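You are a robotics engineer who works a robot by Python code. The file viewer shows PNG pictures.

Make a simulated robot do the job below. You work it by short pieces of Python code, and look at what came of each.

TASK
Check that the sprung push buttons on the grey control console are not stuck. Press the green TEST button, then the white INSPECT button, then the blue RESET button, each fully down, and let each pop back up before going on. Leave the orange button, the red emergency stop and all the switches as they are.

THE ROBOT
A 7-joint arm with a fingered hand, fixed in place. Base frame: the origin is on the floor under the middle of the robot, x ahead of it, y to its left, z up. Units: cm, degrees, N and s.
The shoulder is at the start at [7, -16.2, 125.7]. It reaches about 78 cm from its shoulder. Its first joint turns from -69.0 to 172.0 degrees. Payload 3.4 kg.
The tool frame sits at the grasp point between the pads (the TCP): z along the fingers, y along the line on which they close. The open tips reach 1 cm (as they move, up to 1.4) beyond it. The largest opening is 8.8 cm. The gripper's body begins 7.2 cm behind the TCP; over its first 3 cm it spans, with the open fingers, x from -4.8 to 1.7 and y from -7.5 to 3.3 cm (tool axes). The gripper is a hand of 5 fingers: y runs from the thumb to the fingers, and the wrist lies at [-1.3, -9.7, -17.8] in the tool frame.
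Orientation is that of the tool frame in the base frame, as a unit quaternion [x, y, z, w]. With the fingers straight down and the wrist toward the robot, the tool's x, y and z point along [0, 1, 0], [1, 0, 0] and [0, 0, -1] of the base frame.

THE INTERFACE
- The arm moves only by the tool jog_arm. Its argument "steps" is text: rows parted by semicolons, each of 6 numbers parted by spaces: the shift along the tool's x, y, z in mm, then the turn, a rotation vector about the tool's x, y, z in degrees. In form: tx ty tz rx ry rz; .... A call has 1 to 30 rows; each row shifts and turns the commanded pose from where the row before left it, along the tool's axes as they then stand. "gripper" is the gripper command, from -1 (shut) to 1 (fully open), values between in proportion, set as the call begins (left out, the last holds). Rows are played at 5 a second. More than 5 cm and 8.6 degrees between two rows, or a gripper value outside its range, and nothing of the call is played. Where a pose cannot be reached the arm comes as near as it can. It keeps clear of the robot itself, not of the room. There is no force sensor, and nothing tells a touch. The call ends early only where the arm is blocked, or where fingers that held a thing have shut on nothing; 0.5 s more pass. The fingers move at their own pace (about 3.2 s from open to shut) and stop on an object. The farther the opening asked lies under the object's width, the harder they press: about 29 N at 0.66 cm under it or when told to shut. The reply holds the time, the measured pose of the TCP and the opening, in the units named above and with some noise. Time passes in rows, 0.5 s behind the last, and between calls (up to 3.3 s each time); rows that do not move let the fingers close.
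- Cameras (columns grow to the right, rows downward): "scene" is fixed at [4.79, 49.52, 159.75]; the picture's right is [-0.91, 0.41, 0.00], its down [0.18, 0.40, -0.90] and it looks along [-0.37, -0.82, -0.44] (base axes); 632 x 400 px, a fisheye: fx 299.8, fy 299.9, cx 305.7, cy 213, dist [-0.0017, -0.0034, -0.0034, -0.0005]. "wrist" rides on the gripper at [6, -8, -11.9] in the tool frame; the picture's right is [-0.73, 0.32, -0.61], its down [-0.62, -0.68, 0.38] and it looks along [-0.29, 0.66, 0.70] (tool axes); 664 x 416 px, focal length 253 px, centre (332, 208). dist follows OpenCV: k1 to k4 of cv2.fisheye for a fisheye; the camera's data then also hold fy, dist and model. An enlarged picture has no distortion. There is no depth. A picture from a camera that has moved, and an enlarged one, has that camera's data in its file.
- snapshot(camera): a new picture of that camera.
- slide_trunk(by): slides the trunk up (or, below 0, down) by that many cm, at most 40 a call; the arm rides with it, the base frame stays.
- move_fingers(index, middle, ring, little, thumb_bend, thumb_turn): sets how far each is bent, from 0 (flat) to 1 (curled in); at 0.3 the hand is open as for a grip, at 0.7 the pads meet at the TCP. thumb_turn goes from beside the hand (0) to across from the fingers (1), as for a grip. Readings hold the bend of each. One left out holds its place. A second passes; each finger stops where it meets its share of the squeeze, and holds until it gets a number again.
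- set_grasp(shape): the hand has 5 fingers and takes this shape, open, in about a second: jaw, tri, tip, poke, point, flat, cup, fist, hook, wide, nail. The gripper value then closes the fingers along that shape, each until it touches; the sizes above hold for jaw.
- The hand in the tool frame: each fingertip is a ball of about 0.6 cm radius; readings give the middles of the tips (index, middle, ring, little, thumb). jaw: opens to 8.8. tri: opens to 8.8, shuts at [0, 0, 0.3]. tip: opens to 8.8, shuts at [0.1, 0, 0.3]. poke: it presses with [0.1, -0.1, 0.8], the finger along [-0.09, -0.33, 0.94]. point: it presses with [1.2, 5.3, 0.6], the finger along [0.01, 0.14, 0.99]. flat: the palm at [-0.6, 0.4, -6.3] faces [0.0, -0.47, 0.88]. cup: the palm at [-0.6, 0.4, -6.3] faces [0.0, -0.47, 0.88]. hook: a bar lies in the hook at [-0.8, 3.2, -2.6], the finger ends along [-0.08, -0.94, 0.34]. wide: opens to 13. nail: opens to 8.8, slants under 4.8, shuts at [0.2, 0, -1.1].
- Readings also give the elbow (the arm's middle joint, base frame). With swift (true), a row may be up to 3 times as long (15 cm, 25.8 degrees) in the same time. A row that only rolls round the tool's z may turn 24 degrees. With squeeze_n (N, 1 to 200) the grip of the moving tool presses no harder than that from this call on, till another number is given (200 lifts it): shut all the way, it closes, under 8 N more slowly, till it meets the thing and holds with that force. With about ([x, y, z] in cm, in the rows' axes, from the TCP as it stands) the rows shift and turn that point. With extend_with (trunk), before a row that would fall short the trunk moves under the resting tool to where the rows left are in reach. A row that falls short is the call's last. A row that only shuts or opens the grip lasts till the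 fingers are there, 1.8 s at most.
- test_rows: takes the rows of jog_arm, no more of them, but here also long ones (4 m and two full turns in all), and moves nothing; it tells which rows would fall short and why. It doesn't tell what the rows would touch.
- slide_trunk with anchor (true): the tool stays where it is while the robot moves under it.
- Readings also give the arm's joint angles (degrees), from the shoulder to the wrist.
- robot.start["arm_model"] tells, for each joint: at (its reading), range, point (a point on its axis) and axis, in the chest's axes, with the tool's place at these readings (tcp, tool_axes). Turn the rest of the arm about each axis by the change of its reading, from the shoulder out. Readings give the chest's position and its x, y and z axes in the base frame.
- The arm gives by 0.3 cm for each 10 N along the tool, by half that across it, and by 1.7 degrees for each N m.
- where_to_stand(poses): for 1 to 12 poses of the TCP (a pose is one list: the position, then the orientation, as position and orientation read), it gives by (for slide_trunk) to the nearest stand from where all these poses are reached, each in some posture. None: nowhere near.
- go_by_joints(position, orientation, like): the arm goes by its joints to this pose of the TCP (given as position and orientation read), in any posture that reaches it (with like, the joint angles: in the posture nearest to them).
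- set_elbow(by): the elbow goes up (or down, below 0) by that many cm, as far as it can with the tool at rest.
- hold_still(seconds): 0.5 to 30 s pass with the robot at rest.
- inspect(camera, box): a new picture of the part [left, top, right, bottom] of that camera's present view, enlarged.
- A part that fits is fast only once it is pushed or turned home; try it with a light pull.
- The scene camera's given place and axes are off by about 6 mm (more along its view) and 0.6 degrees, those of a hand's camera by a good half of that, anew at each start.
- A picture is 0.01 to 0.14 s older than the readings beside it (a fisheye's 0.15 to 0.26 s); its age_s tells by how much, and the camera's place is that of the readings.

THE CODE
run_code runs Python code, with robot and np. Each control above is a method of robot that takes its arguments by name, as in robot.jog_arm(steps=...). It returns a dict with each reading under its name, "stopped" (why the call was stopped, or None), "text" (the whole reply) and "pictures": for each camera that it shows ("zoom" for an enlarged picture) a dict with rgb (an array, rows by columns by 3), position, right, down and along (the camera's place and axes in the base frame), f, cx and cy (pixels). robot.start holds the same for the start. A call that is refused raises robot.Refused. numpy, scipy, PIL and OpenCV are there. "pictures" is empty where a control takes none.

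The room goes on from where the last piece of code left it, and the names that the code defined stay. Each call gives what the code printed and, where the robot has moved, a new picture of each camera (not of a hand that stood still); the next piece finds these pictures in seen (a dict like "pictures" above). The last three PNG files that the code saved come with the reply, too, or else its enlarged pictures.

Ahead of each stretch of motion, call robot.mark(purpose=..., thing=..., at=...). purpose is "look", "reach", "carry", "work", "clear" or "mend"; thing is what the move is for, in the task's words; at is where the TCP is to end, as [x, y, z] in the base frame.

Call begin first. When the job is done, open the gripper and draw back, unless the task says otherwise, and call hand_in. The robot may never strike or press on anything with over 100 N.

Request:
begin()

```text
The code runs in /workdir/runs/start0.
t: 0.0
position: [54.78, 1.79, 134.48]
orientation: [0.708, 0.707, 0.002, 0.0]
width: 8.77
shape: jaw
bend: [0.3, 0.3, 0.3, 0.3, 0.3, 0.97]
fingertips: [[0.47, 4.92, 0.19], [-0.91, 4.97, 0.36], [-2.26, 5.02, -0.03], [-3.66, 4.82, -1.65], [0.02, -5.0, 0.09]]
joint angles: [132.1, 12.6, -102.3, 73.0, -81.9, 80.8, -120.7]
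elbow: [30.12, -20.18, 145.82]
trunk travel left (down, up): [-74.3, 19.7]
chest position: [0.13, -0.04, 125.79]
chest axes: [[1.0, -0.0002, -0.0009], [0.0002, 1.0, 0.0009], [0.0009, -0.0009, 1.0]]
at 0 s; pictures: scene, wrist
```

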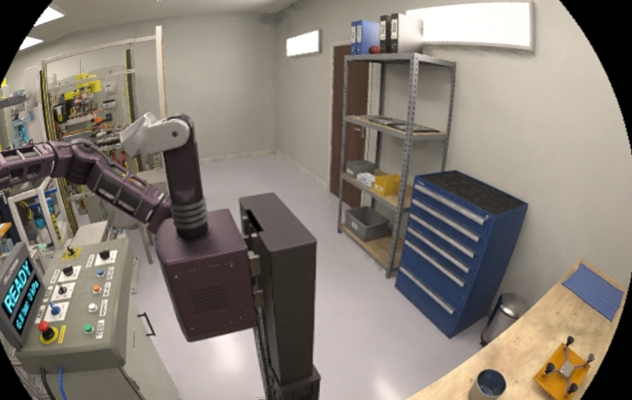

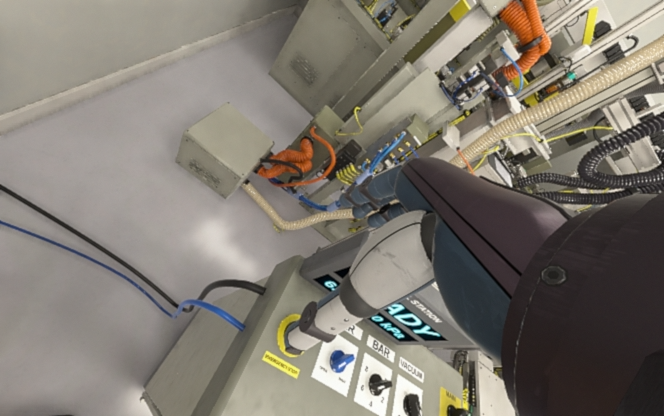

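```python
print(robot.start.keys())
for k,v in robot.start.items():
    if k!='pictures': print(k,v)
for c,p in robot.start['pictures'].items():
    print(c,{k:v for k,v in p.items() if k!='rgb'})
z=robot.inspect(camera='scene',box=[10,230,150,370])
print({k:v for k,v in z['pictures']['zoom'].items() if k!='rgb'}, z['pictures']['zoom']['rgb'].shape)
z1=z['pictures']['zoom']
```

```text
dict_keys(['stopped', 'text', 't', 'position', 'orientation', 'width', 'shape', 'bend', 'fingertips', 'joint angles', 'elbow', 'trunk travel left (down, up)', 'chest position', 'chest axes', 'pictures', 'arm_model'])
stopped None
text t: 0.0
position: [54.78, 1.79, 134.48]
orientation: [0.708, 0.707, 0.002, 0.0]
width: 8.77
shape: jaw
bend: [0.3, 0.3, 0.3, 0.3, 0.3, 0.97]
fingertips: [[0.47, 4.92, 0.19], [-0.91, 4.97, 0.36], [-2.26, 5.02, -0.03], [-3.66, 4.82, -1.65], [0.02, -5.0, 0.09]]
joint angles: [132.1, 12.6, -102.3, 73.0, -81.9, 80.8, -120.7]
elbow: [30.12, -20.18, 145.82]
trunk travel left (down, up): [-74.3, 19.7]
chest position: [0.13, -0.04, 125.79]
chest axes: [[1.0, -0.0002, -0.0009], [0.0002, 1.0, 0.0009], [0.0009, -0.0009, 1.0]]
t 0.0
position [54.78, 1.79, 134.48]
orientation [0.708, 0.707, 0.002, 0.0]
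width 8.77
shape jaw
bend [0.3, 0.3, 0.3, 0.3, 0.3, 0.97]
fingertips [[0.47, 4.92, 0.19], [-0.91, 4.97, 0.36], [-2.26, 5.02, -0.03], [-3.66, 4.82, -1.65], [0.02, -5.0, 0.09]]
joint angles [132.1, 12.6, -102.3, 73.0, -81.9, 80.8, -120.7]
elbow [30.12, -20.18, 145.82]
trunk travel left (down, up) [-74.3, 19.7]
chest position [0.13, -0.04, 125.79]
chest axes [[1.0, -0.0002, -0.0009], [0.0002, 1.0, 0.0009], [0.0009, -0.0009, 1.0]]
arm_model {'at': [132.15, 12.56, -102.29, 72.98, -81.88, 80.78, -120.66], 'range': [[-66.0, 170.0], [-23.0, 147.0], [-147.0, 147.0], [2.0, 144.0], [-164.0, 164.0], [-81.0, 81.0], [-172.0, 172.0]], 'point': [[6.88, -9.39, 0.02], [6.88, -16.05, 0.02], [13.59, -18.06, 6.1], [30.08, -20.03, 20.24], [35.97, -14.33, 23.52], [44.82, 0.74, 26.66], [48.14, 0.74, 22.27]], 'axis': [[0.0, -1.0, 0.0009], [0.6717, -0.0007, -0.7408], [0.7231, -0.2168, 0.6558], [-0.622, 0.2084, 0.7547], [0.4988, 0.8485, 0.1768], [-0.6853, 0.511, -0.5188], [0.6036, 0.0001, -0.7973]], 'slides': [False, False, False, False, False, False, False], 'tcp': [54.55, 2.0, 8.9], 'tool_axes': [[0.001, 1.0, 0.0008], [1.0, -0.001, 0.0022], [0.0022, 0.0008, -1.0]]}
scene {'position': array([  4.79,  49.52, 159.75]), 'right': array([-0.9123,  0.4096,  0.    ]), 'down': array([ 0.1801,  0.4012, -0.8981]), 'along': array([-0.3678, -0.8193, -0.4398]), 'f': 299.8, 'cx': 305.7, 'cy': 213.0, 'fy': 299.9, 'dist': array([-0.0017, -0.0034, -0.0034, -0.0005]), 'model': 'fisheye', 'age_s': 0.205}
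wrist {'position': array([ 46.76,   7.85, 146.39]), 'right': array([ 0.3213, -0.7284,  0.6051]), 'down': array([-0.6812, -0.6217, -0.3867]), 'along': array([ 0.6578, -0.2879, -0.696 ]), 'f': 253.4, 'cx': 332.0, 'cy': 208.0, 'age_s': 0.034}
{'position': array([  4.79,  49.52, 159.75]), 'right': array([-0.9123,  0.4096,  0.    ]), 'down': array([ 0.1801,  0.4012, -0.8981]), 'along': array([-0.3678, -0.8193, -0.4398]), 'f': 303.6, 'cx': 650.8, 'cy': -19.1, 'age_s': 0.205} (632, 632, 3)
at 0 s; pictures: 002_zoom.png
```

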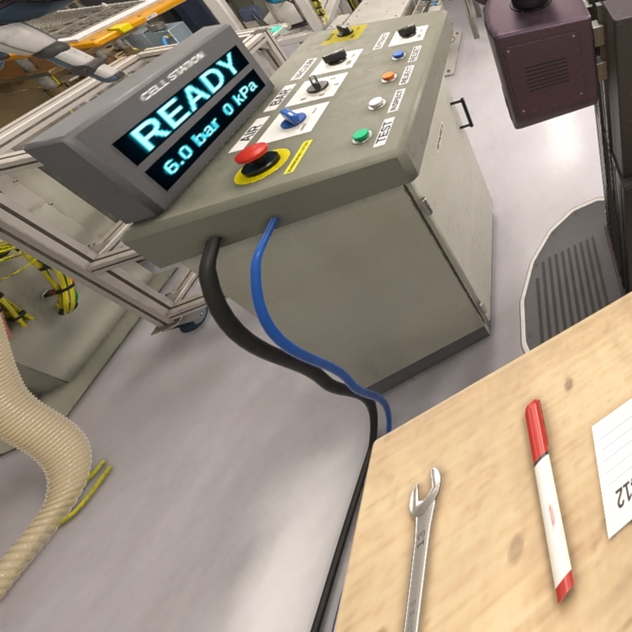

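```python
z=robot.inspect(camera='scene',box=[74,262,122,342])
z2=z['pictures']['zoom']
print({k:v for k,v in z2.items() if k!='rgb'}, z2['rgb'].shape)
z=robot.inspect(camera='wrist',box=[230,250,490,416])
z3=z['pictures']['zoom']
print({k:v for k,v in z3.items() if k!='rgb'}, z3['rgb'].shape)
```

```text
{'position': array([  4.79,  49.52, 159.75]), 'right': array([-0.9123,  0.4096,  0.    ]), 'down': array([ 0.1801,  0.4012, -0.8981]), 'along': array([-0.3678, -0.8193, -0.4398]), 'f': 1542.6, 'cx': 1696.0, 'cy': -293.1, 'age_s': 0.205} (632, 632, 3)
{'position': array([ 46.76,   7.85, 146.39]), 'right': array([ 0.3213, -0.7284,  0.6051]), 'down': array([-0.6812, -0.6217, -0.3867]), 'along': array([ 0.6578, -0.2879, -0.696 ]), 'f': 634.9, 'cx': 261.8, 'cy': -105.3, 'age_s': 0.034} (416, 664, 3)
at 0 s; pictures: 003_zoom.png, 004_zoom.png
```

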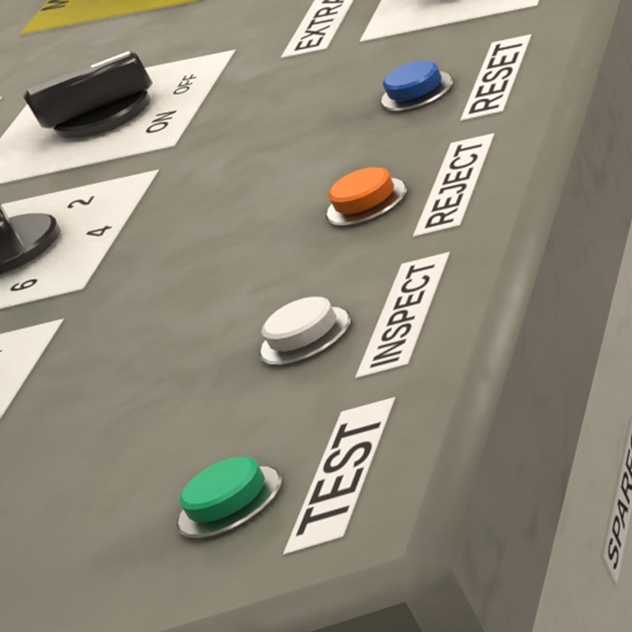

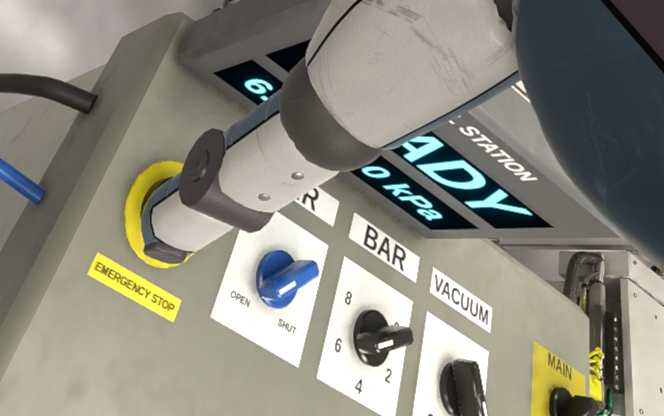

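```python
from PIL import Image
z4=robot.inspect(camera='scene',box=[30,280,90,350])['pictures']['zoom']
z5=robot.inspect(camera='scene',box=[44,240,104,305])['pictures']['zoom']
z6=robot.inspect(camera='wrist',box=[250,316,410,416])['pictures']['zoom']
for z in (z4,z5,z6): print({k:v for k,v in z.items() if k in('f','cx','cy')}, z['rgb'].shape)
```

```text
{'f': 1021.3, 'cx': 1550.4, 'cy': -211.9} (632, 632, 3)
{'f': 1353.7, 'cx': 1716.8, 'cy': -58.6} (632, 632, 3)
{'f': 1051.5, 'cx': 340.3, 'cy': -447.2} (416, 664, 3)
at 0 s; pictures: 005_zoom.png, 006_zoom.png, 007_zoom.png
```

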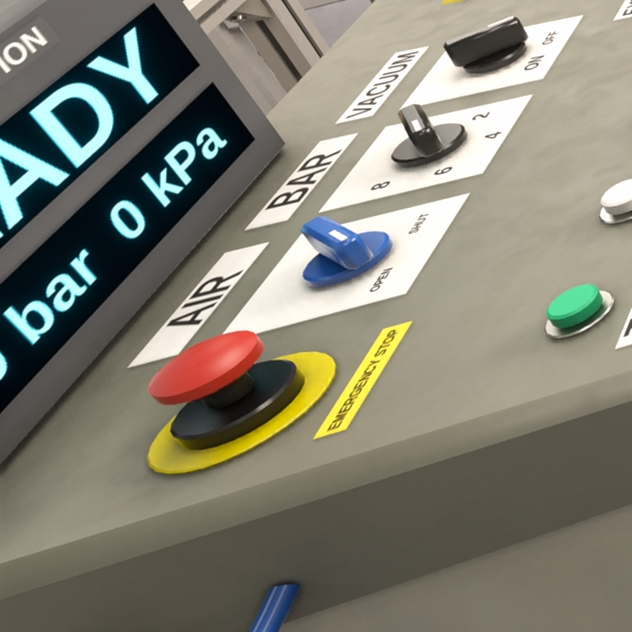

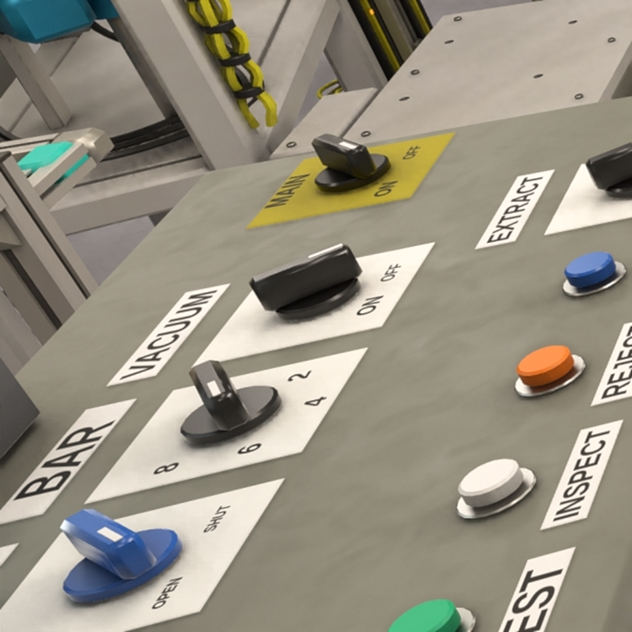

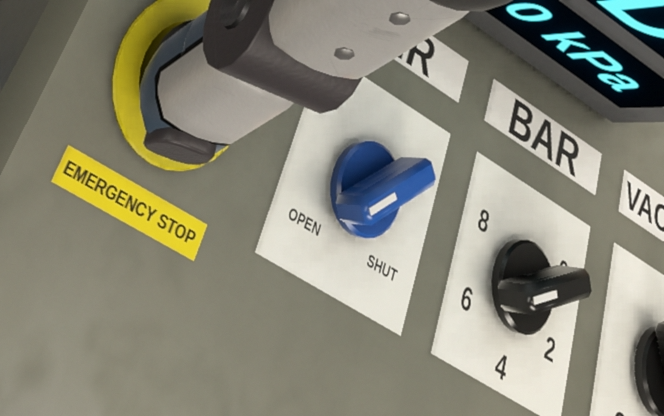

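```python
def ray(p,u,v):
    d=np.array(p['along'])+(u-p['cx'])/p['f']*np.array(p['right'])+(v-p['cy'])/p['f']*np.array(p['down'])
    return np.array(p['position'],float),d/np.linalg.norm(d)
def tri(rs):
    A=np.zeros((3,3));b=np.zeros(3)
    for o,d in rs:
        M=np.eye(3)-np.outer(d,d);A+=M;b+=M@o
    x=np.linalg.solve(A,b)
    return x,[round(float(np.linalg.norm(np.cross(x-o,d))),2) for o,d in rs]
def proj(p,X):
    r=np.array(X)-p['position'];w=r@p['along']
    return np.array([p['cx']+p['f']*(r@p['right'])/w,p['cy']+p['f']*(r@p['down'])/w])
cor=[(z4,(314,438),z6,(68,146)),(z4,(346,431),z6,(51,181)),(z4,(383,328),z6,(208,225)),(z4,(412,321),z6,(195,261)),
(z4,(405,294),z6,(256,252)),(z4,(469,193),z6,(402,335)),(z4,(483,174),z6,(431,352)),(z4,(321,211),z6,(477,151)),
(z4,(246,229),z6,(494,79)),(z4,(287,222),z6,(484,120)),(z4,(324,138),z6,(602,154)),(z4,(358,133),z6,(597,195)),
(z5,(107,386),z3,(433,267)),(z5,(229,284),z3,(491,332)),(z5,(247,227),z3,(533,341))]
P=[]
for a,ua,b,ub in cor:
    x,e=tri([ray(a,*ua),ray(b,*ub)]);P.append(x);print(x.round(2),e)
P=np.array(P);c=P.mean(0);U,S,Vt=np.linalg.svd(P-c);n=Vt[2]*np.sign(Vt[2][2]);print(c,n,S,np.degrees(np.arccos(n[2])))
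def hit(p,uv,c,n,h=0):
    o,d=ray(p,*uv);return o+d*((c+h*n-o)@n)/(d@n)
for nm,uv,uv2 in [('g',(230,502),(222,482)),('w',(305,336),(297,317)),('o',(366,202),(360,184)),('b',(416,91),(411,74))]:
    print(nm,hit(z2,uv,c,n).round(2),hit(z2,uv2,c,n,0.7).round(2))
for uv in [(284,554),(343,537),(395,398),(342,411),(356,378),(404,366),(449,253),(403,263),(461,120),(498,112),(531,35),(496,41)]: print(hit(z2,uv,c,n).round(2))
```

```text
[ 54.51 -11.62 100.99] [0.49, 0.49]
[ 53.24 -11.68 100.74] [0.46, 0.46]
[ 54.57 -19.13 100.88] [0.54, 0.54]
[ 53.25 -19.21 100.74] [0.51, 0.51]
[ 54.63 -21.94 100.73] [0.52, 0.52]
[ 54.71 -31.13 100.52] [0.57, 0.57]
[ 54.74 -33.26 100.31] [0.59, 0.59]
[ 63.47 -33.   100.72] [0.67, 0.67]
[ 67.08 -32.75 101.  ] [0.62, 0.62]
[ 65.09 -32.87 100.72] [0.54, 0.54]
[ 67.32 -42.33 100.58] [0.75, 0.75]
[ 65.33 -42.4  100.42] [0.58, 0.58]
[ 67.41 -44.27 100.47] [0.65, 0.65]
[ 65.67 -54.15  99.95] [0.59, 0.59]
[ 67.42 -61.27  99.88] [0.75, 0.75]
[ 60.56393261 -32.7349915  100.57648272] [-0.04357344 -0.03403303  0.99847038] [57.85635703 12.86661895  0.36209374] 3.1694521547720544
g [ 43.71 -16.34 100.4 ] [ 43.92 -16.91 101.09]
w [ 43.91 -26.38 100.07] [ 44.18 -27.07 100.76]
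o [ 44.08 -36.52  99.73] [ 44.32 -37.3  100.41]
b [ 44.28 -46.86  99.38] [ 44.52 -47.75 100.07]
[ 40.8  -12.43 100.41]
[ 38.87 -12.46 100.32]
[ 38.98 -20.3  100.06]
[ 40.93 -20.33 100.14]
[ 40.94 -22.38 100.07]
[ 39.13 -22.38  99.99]
[ 39.13 -30.36  99.72]
[ 41.05 -30.4   99.8 ]
[ 41.24 -42.73  99.39]
[ 39.5  -42.79  99.31]
[ 39.39 -50.9   99.03]
[ 41.2  -50.96  99.11]
at 0 s; pictures: none, as the robot has not moved
```

```python
from scipy.spatial.transform import Rotation as Rot
R0=Rot.from_quat(robot.start['orientation']);p0=np.array(robot.start['position'])
Rd=Rot.from_matrix(np.array([[0,1,0],[1,0,0],[0,0,-1]]).T)
def rows_for(pa,Ra,poses):
    out=[]
    for p,R in poses:
        t=Ra.inv().apply(np.array(p)-pa)*10;r=(Ra.inv()*R).as_rotvec(degrees=True)
        out.append(' '.join('%.3f'%x for x in [*t,*r]));pa=np.array(p);Ra=R
    return '; '.join(out)
fd=np.array([-0.09,-0.33,0.94]);fd/=np.linalg.norm(fd)
def ori(yaw,k=1):
    ax=np.cross(fd,[0,0,1]);ang=np.arcsin(np.linalg.norm(ax));ax/=np.linalg.norm(ax)
    return Rot.from_euler('z',yaw,degrees=True)*Rd*Rot.from_rotvec(ax*ang*k)
for yaw in (0,20,40,-20):
  for k in (1,0.5):
    R=ori(yaw,k)
    ps=[(44,-16.5,110),(44,-16.5,101),(44,-16.5,105),(44,-26.5,105),(44,-26.5,101),(44,-26.5,105),(44,-47,105),(44,-47,101),(44,-47,115)]
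    r=robot.test_rows(steps=rows_for(p0,R0,[(p,R) for p in ps]))
    print(yaw,k,R.apply(fd).round(2),r['text'])
```

```text
0 1 [-0. -0. -1.] would fall short: row 1, 2, 3 (row 1: joint 4 at its end (1 is at the shoulder); short by 3.2 cm and 2.0 degrees; another posture of the arm reaches the last pose; with extend_with the robot looks for a place from which the rows are in reach)
fingertips at the last pose, as now bent (base frame): [[48.6, -46.5, 116.6], [48.7, -47.9, 116.4], [48.6, -49.3, 116.6], [48.0, -50.7, 117.9], [39.2, -46.9, 113.4]]
0 0.5 [-0.17 -0.05 -0.98] would fall short: row 7, 9 (row 7: joint 7 at its end (1 is at the shoulder); short by 1.1 cm and 0.0 degrees; another posture of the arm reaches the last pose; with extend_with the robot looks for a place from which the rows are in reach)
fingertips at the last pose, as now bent (base frame): [[48.7, -46.4, 115.8], [48.9, -47.8, 115.6], [48.8, -49.3, 115.9], [48.4, -50.6, 117.4], [39.0, -46.9, 114.2]]
20 1 [-0. -0. -1.] would fall short: row 7 (row 7: joint 7 at its end (1 is at the shoulder); short by 15.5 cm and 0.0 degrees; another posture of the arm reaches the last pose; with extend_with the robot looks for a place from which the rows are in reach)
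fingertips at the last pose, as now bent (base frame): [[48.2, -44.9, 116.6], [48.8, -46.2, 116.4], [49.2, -47.5, 116.6], [49.0, -49.1, 117.9], [39.5, -48.5, 113.4]]
20 0.5 [-0.14 -0.1  -0.98] would fall short: row 7 (row 7: joint 7 at its end (1 is at the shoulder); short by 14.4 cm and 0.0 degrees; another posture of the arm reaches the last pose; with extend_with the robot looks for a place from which the rows are in reach)
fingertips at the last pose, as now bent (base frame): [[48.3, -44.8, 115.8], [48.9, -46.1, 115.6], [49.3, -47.4, 115.9], [49.4, -48.9, 117.4], [39.3, -48.6, 114.2]]
40 1 [-0. -0. -1.] would fall short: row 4, 5, 6, 7, 8, 9 (row 4: joint 7 at its end (1 is at the shoulder); short by 7.0 cm and 0.0 degrees; another posture of the arm reaches the last pose; with extend_with the robot looks for a place from which the rows are in reach)
fingertips at the last pose, as now bent (base frame): [[47.2, -43.6, 116.6], [48.2, -44.6, 116.4], [49.1, -45.7, 116.6], [49.4, -47.2, 117.9], [40.2, -49.9, 113.4]]
40 0.5 [-0.1  -0.14 -0.98] would fall short: row 4, 5, 6, 7, 8, 9 (row 4: joint 7 at its end (1 is at the shoulder); short by 5.6 cm and 0.0 degrees; another posture of the arm reaches the last pose; with extend_with the robot looks for a place from which the rows are in reach)
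fingertips at the last pose, as now bent (base frame): [[47.3, -43.4, 115.8], [48.3, -44.4, 115.6], [49.2, -45.5, 115.9], [49.7, -46.9, 117.4], [40.1, -50.1, 114.2]]
-20 1 [-0. -0. -1.] would fall short: row 1, 2, 3, 4, 5 (row 1: joint 4, 6 at its end (1 is at the shoulder); short by 2.9 cm and 3.0 degrees; another posture of the arm reaches the last pose; with extend_with the robot looks for a place from which the rows are in reach)
fingertips at the last pose, as now bent (base frame): [[48.4, -48.1, 116.6], [48.1, -49.5, 116.4], [47.5, -50.8, 116.6], [46.4, -51.9, 117.9], [39.5, -45.3, 113.4]]
-20 0.5 [-0.17  0.01 -0.98] every row is in reach
fingertips at the last pose, as now bent (base frame): [[48.6, -48.1, 115.8], [48.3, -49.5, 115.7], [47.7, -50.8, 115.9], [46.8, -51.9, 117.4], [39.3, -45.2, 114.2]]
at 0 s; pictures: scene, wrist
```

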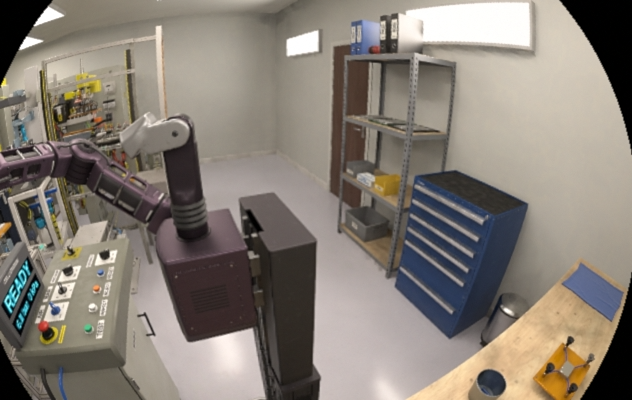

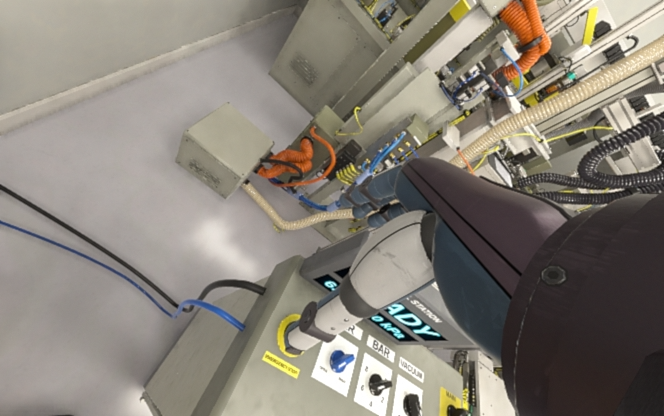

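```python
am=robot.start['arm_model']
AT=np.array(am['at']);RG=np.array(am['range']);PT=np.array(am['point']);AX=np.array(am['axis']);AX/=np.linalg.norm(AX,axis=1)[:,None]
def fk(q,chest=np.array([0.13,-0.04,125.79])):
    Rm=np.eye(3);t=np.zeros(3);pts=[]
    for i in range(7):
        pts.append(Rm@PT[i]+t+chest)
        Ri=Rot.from_rotvec(AX[i]*np.radians(q[i]-AT[i])).as_matrix()
        t=Rm@(PT[i]-Ri@PT[i])+t;Rm=Rm@Ri
    return Rm@np.array(am['tcp'])+t+chest,Rot.from_matrix(Rm@np.array(am['tool_axes']).T),np.array(pts)
from scipy.optimize import least_squares
def ik(p,R,q0,chest=np.array([0.13,-0.04,125.79])):
    mid=RG.mean(1);hw=(RG[:,1]-RG[:,0])/2
    def f(q):
        a,b,_=fk(q,chest);return np.r_[(a-p)*10,(R.inv()*b).as_rotvec(degrees=True)*5,((q-mid)/hw)**4]
    s=least_squares(f,np.clip(q0,RG[:,0]+.1,RG[:,1]-.1),bounds=(RG[:,0],RG[:,1]));return s.x,np.abs(s.fun[:6]).max()
for k in (0,0.3,0.5,0.75):
  for yaws in ((0,-10,-30),(-15,-15,-15),(-10,-20,-35)):
    ps=[]
    for y,yaw in zip((-16.5,-26.5,-47),yaws):
        ps+=[((44,y,z),ori(yaw,k)) for z in (107,100,106)]
    ps.append(((42,-45,118),ori(yaws[-1],k)))
    r=robot.test_rows(steps=rows_for(p0,R0,ps))
    print(k,yaws,r['text'].split('\n')[0][:110])
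    q=AT
    for i in (1,4,7):
        q,e=ik(np.array(ps[i][0]),ps[i][1],q);print('     ',q.round(0),round(e,2),fk(q)[2][3].round(0))
```

```text
0 (0, -10, -30) would fall short: row 10 (row 10: joint 6 at its end (1 is at the shoulder); short by 2.6 cm and 0.0 degrees; 
      [  94.   59. -114.  133. -142.   68.  -91.] 0.01 [ 25. -41. 126.]
      [  83.   75. -100.  129. -140.   65. -103.] 0.0 [ 17. -45. 124.]
      [  44.   89.  -60.  104. -127.   52. -120.] 0.0 [ 10. -47. 125.]
0 (-15, -15, -15) every row is in reach
      [ 107.   48. -130.  133. -139.   73.  -66.] 0.01 [ 29. -38. 131.]
      [  88.   73. -107.  129. -140.   68.  -96.] 0.0 [ 18. -45. 125.]
      [ -24.  111.  -14.  100. -116.   19. -123.] 0.0 [ 14. -45. 134.]
0 (-10, -20, -35) would fall short: row 10 (row 10: joint 6 at its end (1 is at the shoulder); short by 4.1 cm and 0.0 degrees; 
      [ 103.   52. -126.  133. -141.   72.  -74.] 0.01 [ 28. -39. 129.]
      [  94.   71. -114.  130. -141.   71.  -88.] 0.01 [ 19. -44. 126.]
      [  54.   89.  -69.  105. -130.   56. -113.] 0.0 [ 10. -47. 125.]
0.3 (0, -10, -30) every row is in reach
      [  86.   62. -108.  135. -152.   69.  -89.] 0.01 [ 24. -42. 124.]
      [  69.   78.  -89.  132. -149.   64. -100.] 0.01 [ 16. -46. 123.]
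      [  12.   93.  -34.  107. -137.   44. -107.] 0.0 [  9. -47. 127.]
0.3 (-15, -15, -15) every row is in reach
      [ 106.   48. -133.  136. -149.   76.  -60.] 0.01 [ 29. -38. 130.]
      [  78.   76.  -99.  132. -150.   68.  -92.] 0.01 [ 17. -45. 123.]
      [  -3.  100.  -26.  103. -126.   24. -122.] 0.0 [ 10. -47. 130.]
0.3 (-10, -20, -35) every row is in reach
      [ 100.   53. -125.  136. -151.   75.  -70.] 0.01 [ 27. -40. 128.]
      [  86.   73. -108.  133. -151.   72.  -85.] 0.01 [ 18. -45. 124.]
      [  -2.   93.  -19.  108. -139.   49. -101.] 0.0 [ 10. -47. 126.]
0.5 (0, -10, -30) every row is in reach
      [  78.   64. -102.  137. -158.   70.  -90.] 0.01 [ 23. -43. 122.]
      [  53.   78.  -74.  133. -155.   64.  -99.] 0.01 [ 15. -46. 121.]
      [  49.   93.  -71.  109. -145.   43. -101.] 0.0 [  8. -47. 126.]
0.5 (-15, -15, -15) every row is in reach
      [ 105.   48. -134.  138. -155.   79.  -56.] 0.02 [ 29. -38. 130.]
      [  68.   77.  -90.  134. -157.   68.  -90.] 0.01 [ 16. -46. 122.]
      [  38.   96.  -63.  104. -132.   26. -123.] 0.0 [  8. -47. 127.]
0.5 (-10, -20, -35) every row is in reach
      [  97.   55. -125.  138. -158.   77.  -68.] 0.01 [ 27. -40. 127.]
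      [  80.   75. -103.  134. -157.   73.  -82.] 0.01 [ 18. -45. 123.]
      [  39.   92.  -61.  110. -147.   48.  -96.] 0.0 [  9. -47. 126.]
0.75 (0, -10, -30) would fall short: row 2 (row 2: joint 5 at its end (1 is at the shoulder); short by 0.7 cm and 0.0 degrees; an
      [  21.   54.  -37.  139. -164.   78. -119.] 0.2 [ 16. -40. 108.]
      [  11.   72.  -29.  135. -161.   65. -107.] 0.01 [ 12. -45. 116.]
      [ -28.   70.   21.  111. -149.   52. -122.] 0.0 [  5. -45. 116.]
0.75 (-15, -15, -15) would fall short: row 5 (row 5: joint 5 at its end (1 is at the shoulder); short by 0.9 cm and 0.0 degrees; an
      [ 108.   42. -144.  139. -163.   81.  -45.] 0.03 [ 31. -36. 131.]
      [  21.   73.  -41.  136. -164.   71.  -99.] 0.02 [ 13. -45. 116.]
      [  70.   96.  -95.  106. -143.   23. -116.] 0.01 [  6. -47. 126.]
0.75 (-10, -20, -35) would fall short: row 1, 2, 5 (row 1: joint 4 at its end (1 is at the shoulder); short by 0.7 cm and 0.0 degre
      [  98.   54. -128.  139. -164.   79.  -63.] 4.24 [ 27. -40. 127.]
      [  30.   72.  -50.  136. -164.   77.  -94.] 3.15 [ 14. -45. 117.]
      [  55.   93.  -80.  113. -157.   47.  -87.] 0.01 [  8. -47. 126.]
at 0 s; pictures: scene, wrist
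```

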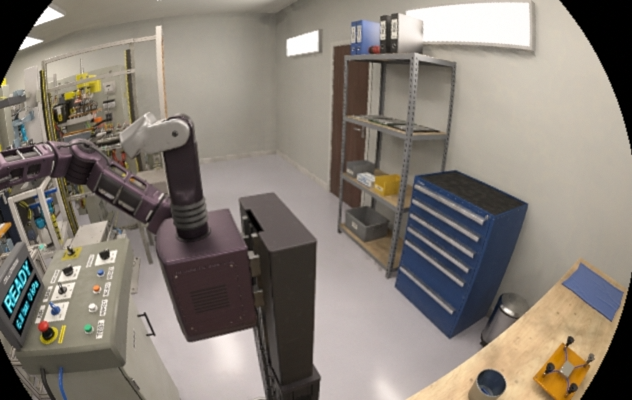

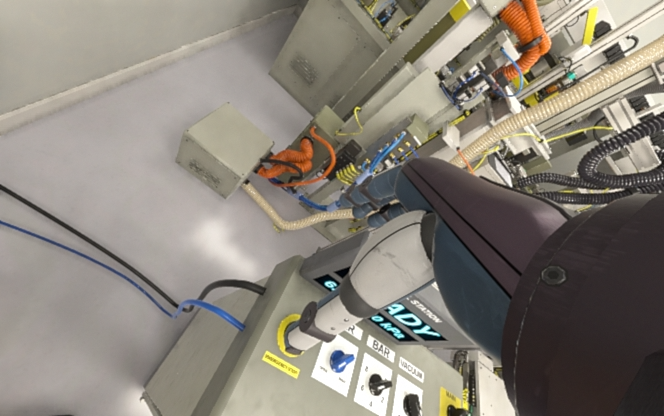

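```python
Rw=ori(-15,0.4)
cp=p0.copy();cR=R0
log=[]
def show(r):
    print({k:r[k] for k in ('t','stopped','position','orientation','bend','fingertips','joint angles','chest position')})
def line(pa,Ra,pb,Rb,step=3.0,astep=5,ease=True):
    pa=np.array(pa,float);pb=np.array(pb,float);rv=(Ra.inv()*Rb).as_rotvec()
    k=1.5 if ease else 1
    N=max(1,int(np.ceil(k*max(np.linalg.norm(pb-pa)/step,np.degrees(np.linalg.norm(rv))/astep))))
    s=np.arange(1,N+1)/N
    if ease: s=3*s**2-2*s**3
    return [(pa+(pb-pa)*x,Ra*Rot.from_rotvec(rv*x)) for x in s]
def play(poses,**kw):
    global cp,cR
    r=robot.jog_arm(steps=rows_for(cp,cR,poses),**kw)
    cp=np.array(poses[-1][0],float);cR=poses[-1][1];log.append((cp.copy(),r));print('cmd',cp.round(2));show(r);return r
tgt=np.array([44,-16.3,111.5])
poses=line(cp,cR,tgt,Rw,step=4)
t=robot.test_rows(steps=rows_for(cp,cR,poses+[((44,y,z),Rw) for y in (-16.3,-26.5,-47) for z in (105,99.5,105)]))
print(t['text'])
if t['text'].startswith('every'):
    robot.mark(purpose='reach',thing='green TEST button',at=[44,-16.5,102])
    r=robot.set_grasp(shape='poke');show(r)
    r=play(poses)
```

```text
every row is in reach
fingertips at the last pose, as now bent (base frame): [[48.7, -47.7, 105.6], [48.5, -49.1, 105.5], [48.1, -50.5, 105.7], [47.4, -51.7, 107.3], [39.1, -45.7, 104.4]]
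{'t': 1.6, 'stopped': None, 'position': [54.78, 1.76, 134.48], 'orientation': [0.708, 0.707, 0.002, 0.0], 'bend': [0.65, 0.9, 0.93, 0.92, 1.0, 0.93], 'fingertips': [[0.14, 0.59, 0.45], [-0.76, -0.29, -3.47], [-2.03, -0.53, -4.47], [-3.17, -0.73, -4.77], [0.96, 0.04, -3.04]], 'joint angles': [132.1, 12.6, -102.3, 73.0, -81.9, 80.8, -120.7], 'chest position': [0.13, -0.04, 125.79]}
cmd [ 44.  -16.3 111.5]
{'t': 5.2, 'stopped': None, 'position': [43.76, -16.21, 111.68], 'orientation': [0.79, 0.609, 0.053, 0.042], 'bend': [0.71, 0.93, 0.95, 0.96, 1.0, 1.0], 'fingertips': [[0.11, 0.1, 0.25], [-0.68, -0.32, -3.94], [-2.08, -0.54, -4.6], [-3.02, -0.73, -5.23], [0.39, -0.3, -3.46]], 'joint angles': [134.8, 45.4, -137.2, 140.8, -126.6, 70.7, -64.0], 'chest position': [0.07, -0.25, 125.66]}
at 5 s; pictures: scene, wrist
```

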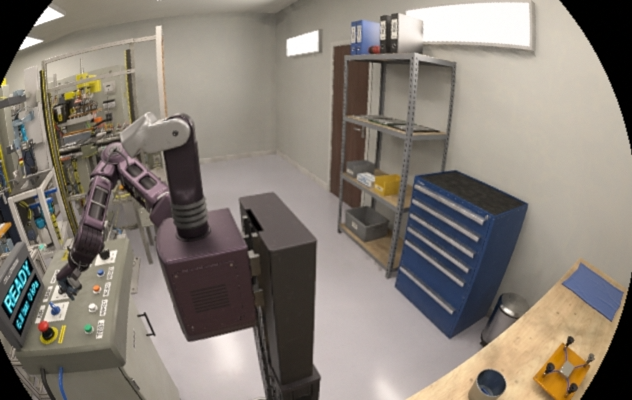

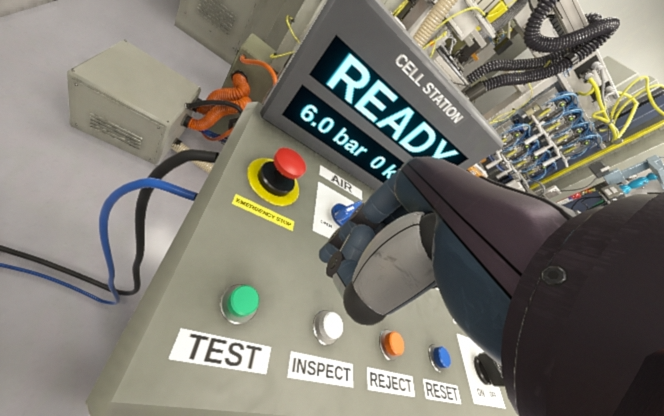

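```python
w1=seen['wrist'];print({k:v for k,v in w1.items() if k!='rgb'})
ra=robot.inspect(camera='wrist',box=[160,275,320,375]);za=ra['pictures']['zoom']
zb=robot.inspect(camera='wrist',box=[284,298,468,413])['pictures']['zoom']
zc=robot.inspect(camera='wrist',box=[220,160,380,260])['pictures']['zoom']
print(ra['text'])
for z in (za,zb,zc): print({k:v for k,v in z.items() if k!='rgb'})
```

```text
{'position': array([ 35.97,  -8.3 , 122.68]), 'right': array([ 0.0458, -0.7845,  0.6185]), 'down': array([-0.7589, -0.43  , -0.4891]), 'along': array([ 0.6497, -0.447 , -0.615 ]), 'f': 253.4, 'cx': 332.0, 'cy': 208.0, 'age_s': 0.043}
4.15 times; it has an f, cx and cy of its own
{'position': array([ 35.97,  -8.3 , 122.68]), 'right': array([ 0.0458, -0.7845,  0.6185]), 'down': array([-0.7589, -0.43  , -0.4891]), 'along': array([ 0.6497, -0.447 , -0.615 ]), 'f': 1051.5, 'cx': 713.8, 'cy': -277.6, 'age_s': 0.043}
{'position': array([ 35.97,  -8.3 , 122.68]), 'right': array([ 0.0458, -0.7845,  0.6185]), 'down': array([-0.7589, -0.43  , -0.4891]), 'along': array([ 0.6497, -0.447 , -0.615 ]), 'f': 914.3, 'cx': 173.2, 'cy': -324.3, 'age_s': 0.043}
{'position': array([ 35.97,  -8.3 , 122.68]), 'right': array([ 0.0458, -0.7845,  0.6185]), 'down': array([-0.7589, -0.43  , -0.4891]), 'along': array([ 0.6497, -0.447 , -0.615 ]), 'f': 1051.5, 'cx': 464.8, 'cy': 199.7, 'age_s': 0.043}
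at 5 s; pictures: 034_zoom.png, 035_zoom.png, 036_zoom.png
```

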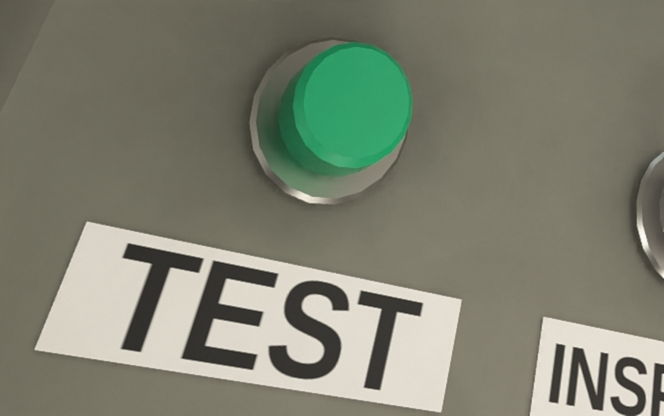

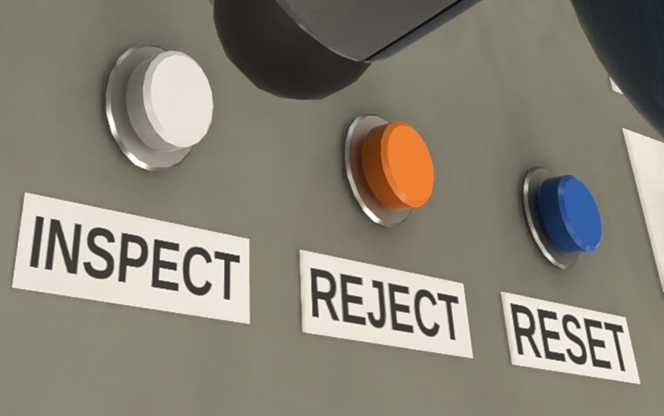

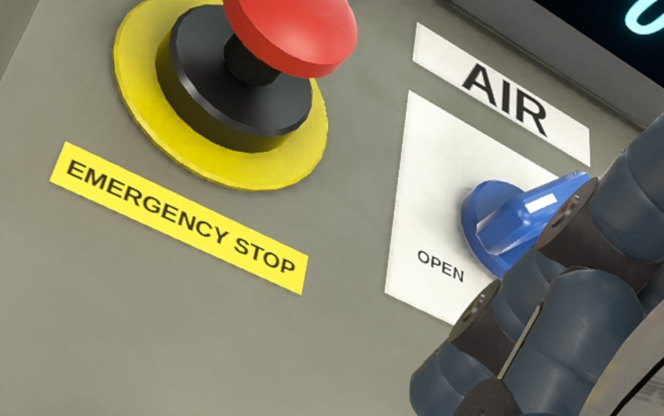

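```python
zs=robot.inspect(camera='scene',box=[52,270,92,310])['pictures']['zoom']
r1=log[-1][1];R1=Rot.from_quat(r1['orientation']);tip1=np.array(r1['position'])+R1.apply(r1['fingertips'][0])
print('tip',tip1,proj(zs,tip1),proj(zc,tip1),zs['f'])
obs=[ # plane points
[(z4,(314,438)),(z6,(68,146)),(zc,(65,141))],[(z4,(346,431)),(z6,(51,181)),(zc,(49,181))],[(z4,(383,328)),(z6,(208,225)),(zc,(309,257))],[(z4,(412,321)),(z6,(195,261)),(zc,(302,295))],
[(z4,(405,294)),(z6,(256,252)),(zc,(385,292))],[(z4,(469,193)),(z6,(402,335))],[(z4,(483,174)),(z6,(431,352))],[(z4,(321,211)),(z6,(477,151))],
[(z4,(246,229)),(z6,(494,79))],[(z4,(287,222)),(z6,(484,120))],[(z4,(358,133)),(z6,(597,195))],
[(z5,(107,386)),(z3,(433,267))],[(z5,(229,284)),(z3,(491,332))],[(z5,(247,227)),(z3,(533,341))],
[(z4,(128,367)),(zc,(417,22))],[(z4,(269,243)),(z6,(461,102)),(zc,(591,167))],
[(z2,(284,554)),(za,(87,221))],[(z2,(343,537)),(za,(34,350))],[(z2,(395,398)),(za,(441,412))],[(z2,(342,411)),(za,(462,299))],
[(z2,(356,378)),(zb,(25,192))],[(z2,(404,366)),(zb,(12,288))],[(z2,(449,253)),(zb,(250,324))],[(z2,(403,263)),(zb,(249,239))],
[(z2,(414,236)),(zb,(300,250))],[(z2,(494,134)),(zb,(473,358))],
[(z2,(461,120)),(zb,(501,292))],[(z2,(498,112)),(zb,(512,364))],[(z2,(531,35)),(zb,(640,384))],[(z2,(496,41)),(zb,(625,318))]]
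def corr(p,x):
    sc=abs(p['position'][1]-49.52)<.01
    e=x[:6] if sc else x[6:12]
    M=np.array([p['right'],p['down'],p['along']]).T
    M2=M@Rot.from_rotvec(np.radians(e[3:])).as_matrix()
    q=dict(p);q['position']=p['position']+M@e[:3];q['right'],q['down'],q['along']=M2.T;return q
X0=np.array([tri([ray(p,*uv) for p,uv in o])[0] for o in obs])
def ba(level=True,extra=[]):
    def f(x):
        res=[x[:3]/[.4,.4,.7],x[3:6]/.4,x[6:9]/.25,x[9:12]/.25,x[13:15]/(1e-4 if level else 1)]
        XY=x[15:].reshape(-1,2)
        for o,xy in zip(obs,XY):
            X=np.r_[xy,x[12]+x[13]*(xy[0]-44)+x[14]*(xy[1]+30)]
            for p,uv in o: res.append((proj(corr(p,x),X)-uv)/1.5)
        for p,uv,X,s in extra: res.append((proj(corr(p,x),X)-uv)/s)
        return np.concatenate(res)
    X0=np.array([tri([ray(p,*uv) for p,uv in o])[0] for o in obs])
    s=least_squares(f,np.r_[np.zeros(12),100.5,0,0,X0[:,:2].ravel()])
    C=np.linalg.inv(s.jac.T@s.jac)
    print(s.x[:15].round(3),'rms',np.sqrt(np.mean(s.fun**2)).round(2),'sd z',np.sqrt(C[12,12]).round(2));return s.x
xf=ba(False);xl=ba(True)
print(xl[15:].reshape(-1,2).round(2)[16:])
```

```text
tip [ 43.9173101  -16.12950808 111.4489706 ] [337.44821597 412.34785129] [435.07510186 390.72098835] 1953.9
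[ 2.8200e-01  2.5100e-01 -8.1000e-01  6.9000e-02  8.3000e-02 -5.9600e-01
 -6.9000e-02  2.4000e-02  1.8000e-02 -3.1700e-01 -1.1000e-01  1.1600e-01
  9.9564e+01 -9.0000e-03 -2.0000e-03] rms 0.54 sd z 0.25
[ 4.7400e-01  3.7300e-01 -9.2600e-01  3.1000e-02  1.2900e-01 -4.4300e-01
 -9.9000e-02  4.7000e-02 -9.0000e-03 -3.3400e-01 -7.6000e-02  1.6000e-01
  9.9441e+01 -0.0000e+00  0.0000e+00] rms 0.56 sd z 0.23
[[ 40.8  -11.7 ]
 [ 38.77 -11.67]
 [ 38.74 -19.27]
 [ 40.76 -19.31]
 [ 40.74 -21.33]
 [ 38.74 -21.28]
 [ 38.67 -28.93]
 [ 40.68 -28.96]
 [ 40.66 -31.  ]
 [ 38.61 -38.6 ]
 [ 40.6  -40.67]
 [ 38.65 -40.62]
 [ 38.54 -48.26]
 [ 40.51 -48.33]]
at 5 s; pictures: 037_zoom.png
```

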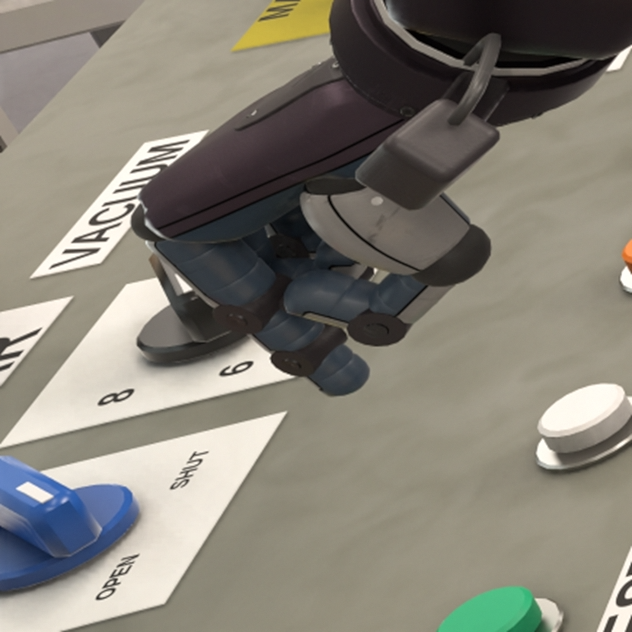

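```python
print(proj(corr(zs,xl),tip1),proj(corr(zc,xl),tip1))
xl2=ba(True,[(zs,(346,376),tip1,4)])
print(proj(corr(zs,xl2),tip1),proj(corr(zc,xl2),tip1))
B={}
for x in (xl,xl2):
  for nm,a,b,a0,b0 in [('g',(z2,(222,482)),(za,(357,100)),(230,502),(329,121)),('w',(z2,(297,317)),(zb,(182,99)),(305,336),(152,108)),('o',(z2,(360,184)),(zb,(411,164)),(366,202),(380,171)),('b',(z2,(411,74)),(zb,(582,213)),(416,91),(551,218))]:
    X,e=tri([ray(corr(p,x),*uv) for p,uv in (a,b)]);X2,e2=tri([ray(corr(a[0],x),*a0),ray(corr(b[0],x),*b0)]);print(nm,X.round(2),e,X2.round(2),e2);B[nm]=X
import cv2
def circ(p,c,r):
    return np.array([proj(p,c+r*np.array([np.cos(t),np.sin(t),0])) for t in np.linspace(0,2*np.pi,40)])
def over(p,name,x):
    im=np.ascontiguousarray(p['rgb']).copy();q=corr(p,x)
    for c in B.values():
        cv2.polylines(im,[np.round(circ(q,c,1.1)).astype(np.int32)],True,(255,0,0),1)
        cv2.polylines(im,[np.round(circ(q,np.r_[c[:2],x[12]+.1],1.65)).astype(np.int32)],True,(255,255,0),1)
    Image.fromarray(im).save(name)
over(za,'a.png',xl2);over(zb,'b.png',xl2);over(z2,'c.png',xl2)
```

```text
[337.50041381 376.24224872] [443.70858777 381.17253539]
[ 4.4300e-01  3.4300e-01 -1.0980e+00  7.1000e-02  1.0900e-01 -4.6600e-01
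 -9.6000e-02 -1.0400e-01  0.0000e+00 -3.2100e-01 -5.5000e-02  9.8000e-02
  9.9503e+01 -0.0000e+00  0.0000e+00] rms 0.56 sd z 0.2
[344.62623104 375.66781187] [442.9148428  391.67368476]
g [ 43.62 -15.56 100.71] [0.08, 0.08] [ 43.53 -15.41  99.66] [0.03, 0.03]
w [ 43.58 -25.31 100.67] [0.01, 0.01] [ 43.45 -24.93  99.75] [0.02, 0.02]
o [ 43.6  -35.24 100.51] [0.04, 0.04] [ 43.34 -34.41  99.86] [0.03, 0.03]
b [ 43.43 -44.6  100.76] [0.04, 0.04] [ 43.25 -43.85  99.95] [0.02, 0.02]
g [ 43.75 -15.52 100.77] [0.08, 0.08] [ 43.66 -15.37  99.72] [0.03, 0.03]
w [ 43.72 -25.29 100.74] [0.01, 0.01] [ 43.58 -24.91  99.82] [0.02, 0.02]
o [ 43.75 -35.24 100.57] [0.04, 0.04] [ 43.49 -34.41  99.92] [0.03, 0.03]
b [ 43.59 -44.61 100.82] [0.04, 0.04] [ 43.41 -43.87 100.01] [0.02, 0.02]
at 5 s; pictures: a.png, b.png, c.png
```

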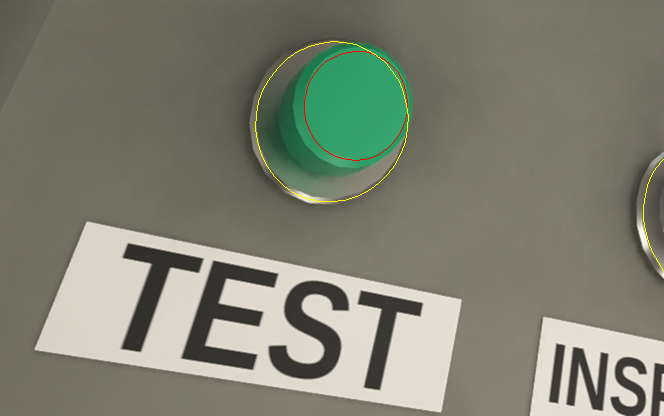

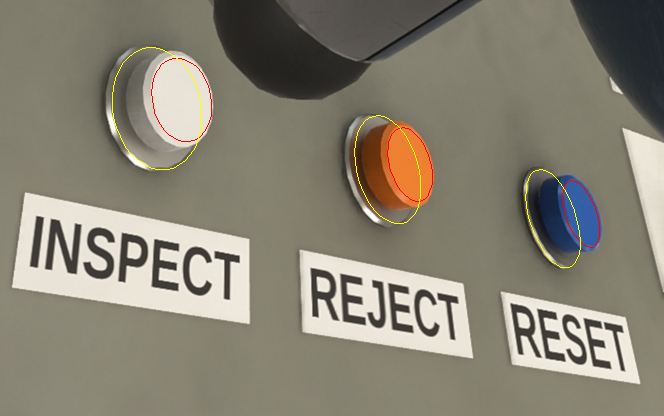

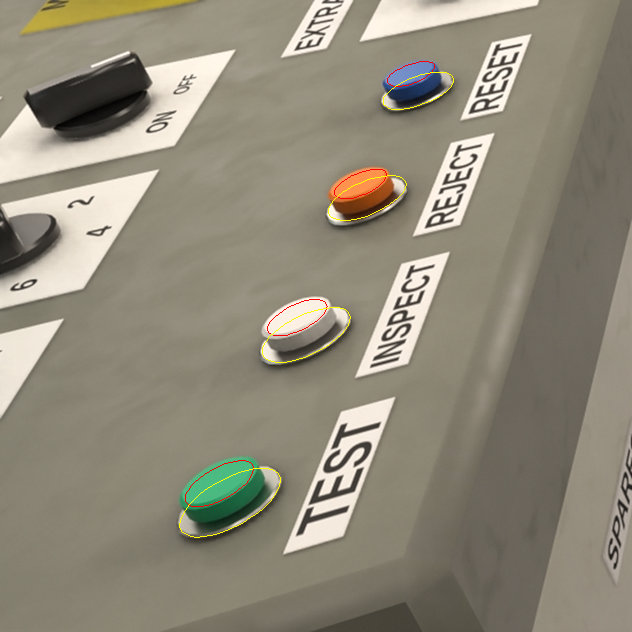

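```python
BT={'g':np.array([43.7,-15.5,100.7]),'w':np.array([43.66,-25.2,100.7]),'b':np.array([43.55,-44.55,100.7])}
off=Rw.apply([0.11,0.1,0.25])+[0,0,-0.6]
cp=np.array(r1['position'],float)
def at(nm,h): return BT[nm]-off+[0,0,h]
def tipw(r): return np.array(r['position'])+Rot.from_quat(r['orientation']).apply(r['fingertips'][0])
robot.mark(purpose='work',thing='green TEST button',at=at('g',-0.8).round(2).tolist())
d=cp-at('g',0)
poses=[(at('g',h)+np.r_[d[:2],0]*s,Rw) for h,s in [(9,.8),(6.8,.45),(4.4,.15),(2.4,0),(1.1,0),(0.4,0),(0,0),(-0.3,0),(-0.6,0),(-0.8,0)]]
r=play(poses);print(tipw(r))
g1=robot.inspect(camera='scene',box=[72,308,104,340])['pictures']['zoom']
g2=robot.inspect(camera='wrist',box=[270,225,382,295])['pictures']['zoom']
```

```text
cmd [ 43.54 -15.58 100.73]
{'t': 7.5, 'stopped': None, 'position': [43.65, -15.6, 101.67], 'orientation': [0.79, 0.609, 0.062, 0.046], 'bend': [0.71, 0.93, 0.95, 0.96, 1.0, 1.0], 'fingertips': [[0.21, -0.04, 0.22], [-0.68, -0.32, -3.94], [-2.08, -0.54, -4.6], [-3.02, -0.73, -5.23], [0.39, -0.3, -3.46]], 'joint angles': [114.0, 41.0, -140.9, 138.5, -149.3, 75.6, -50.0], 'chest position': [-0.27, -0.19, 125.78]}
[ 43.6983843  -15.38611543 101.45549511]
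at 8 s; pictures: scene, wrist, 039_zoom.png, 040_zoom.png
```

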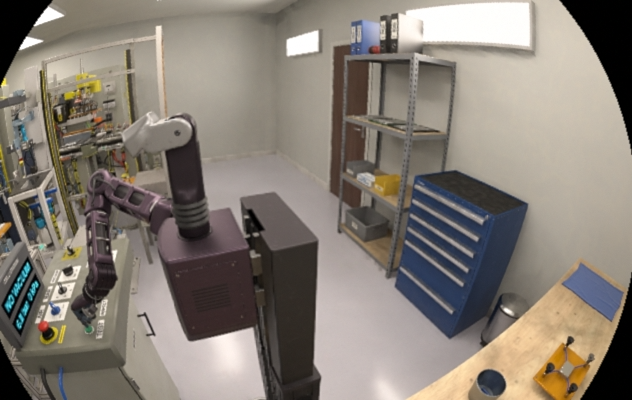

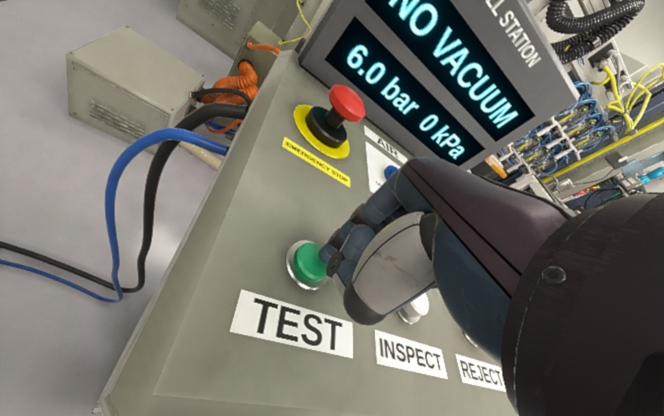

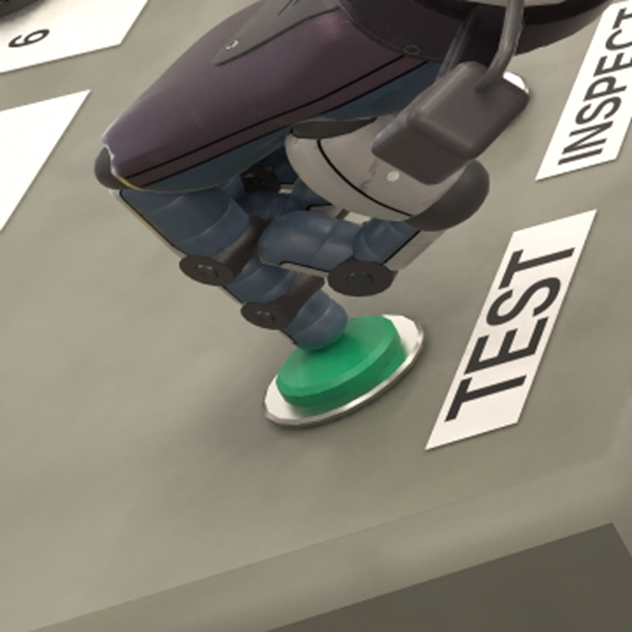

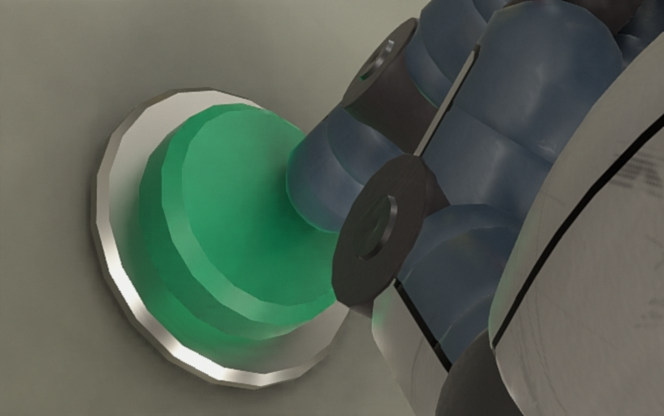

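```python
def warp(src,dst):
    s=dst['f']/src['f'];M=np.array([[s,0,dst['cx']-s*src['cx']],[0,s,dst['cy']-s*src['cy']]])
    return cv2.warpAffine(np.ascontiguousarray(src['rgb']),M,dst['rgb'].shape[1::-1],flags=cv2.INTER_CUBIC)
def cmp(now,nm,name,hs=(0,-0.4)):
    q=corr(now,xl2);u,v=proj(q,BT[nm]).astype(int)
    a=warp(z2,now);b=np.ascontiguousarray(now['rgb']).copy()
    print('px per cm down',proj(q,BT[nm]-[0,0,1])-proj(q,BT[nm]))
    v+=20
    im=np.hstack([x[max(v-100,0):v+100,max(u-110,0):u+110] for x in (a,b)])
    Image.fromarray(im).resize((im.shape[1]*3,im.shape[0]*3),Image.BICUBIC).save(name)
cmp(g1,'g','a.png')
print(tri([ray(corr(g1,xl2),338,353),ray(corr(g2,xl2),268,204)]),tri([ray(corr(g1,xl2),344,370),ray(corr(g2,xl2),225,235)]))
s=robot.snapshot(camera='wrist');print(s['text'],s['pictures']['wrist']['position'],g2['position'])
```

```text
px per cm down [14.62251334 24.09360469]
(array([ 43.84628532, -15.52931365, 100.35788723]), [0.18, 0.18]) (array([ 43.85059863, -15.50780584,  99.64629399]), [0.09, 0.09])
taken [ 35.79  -7.83 112.55] [ 35.79  -7.83 112.55]
at 8 s; pictures: a.png
```

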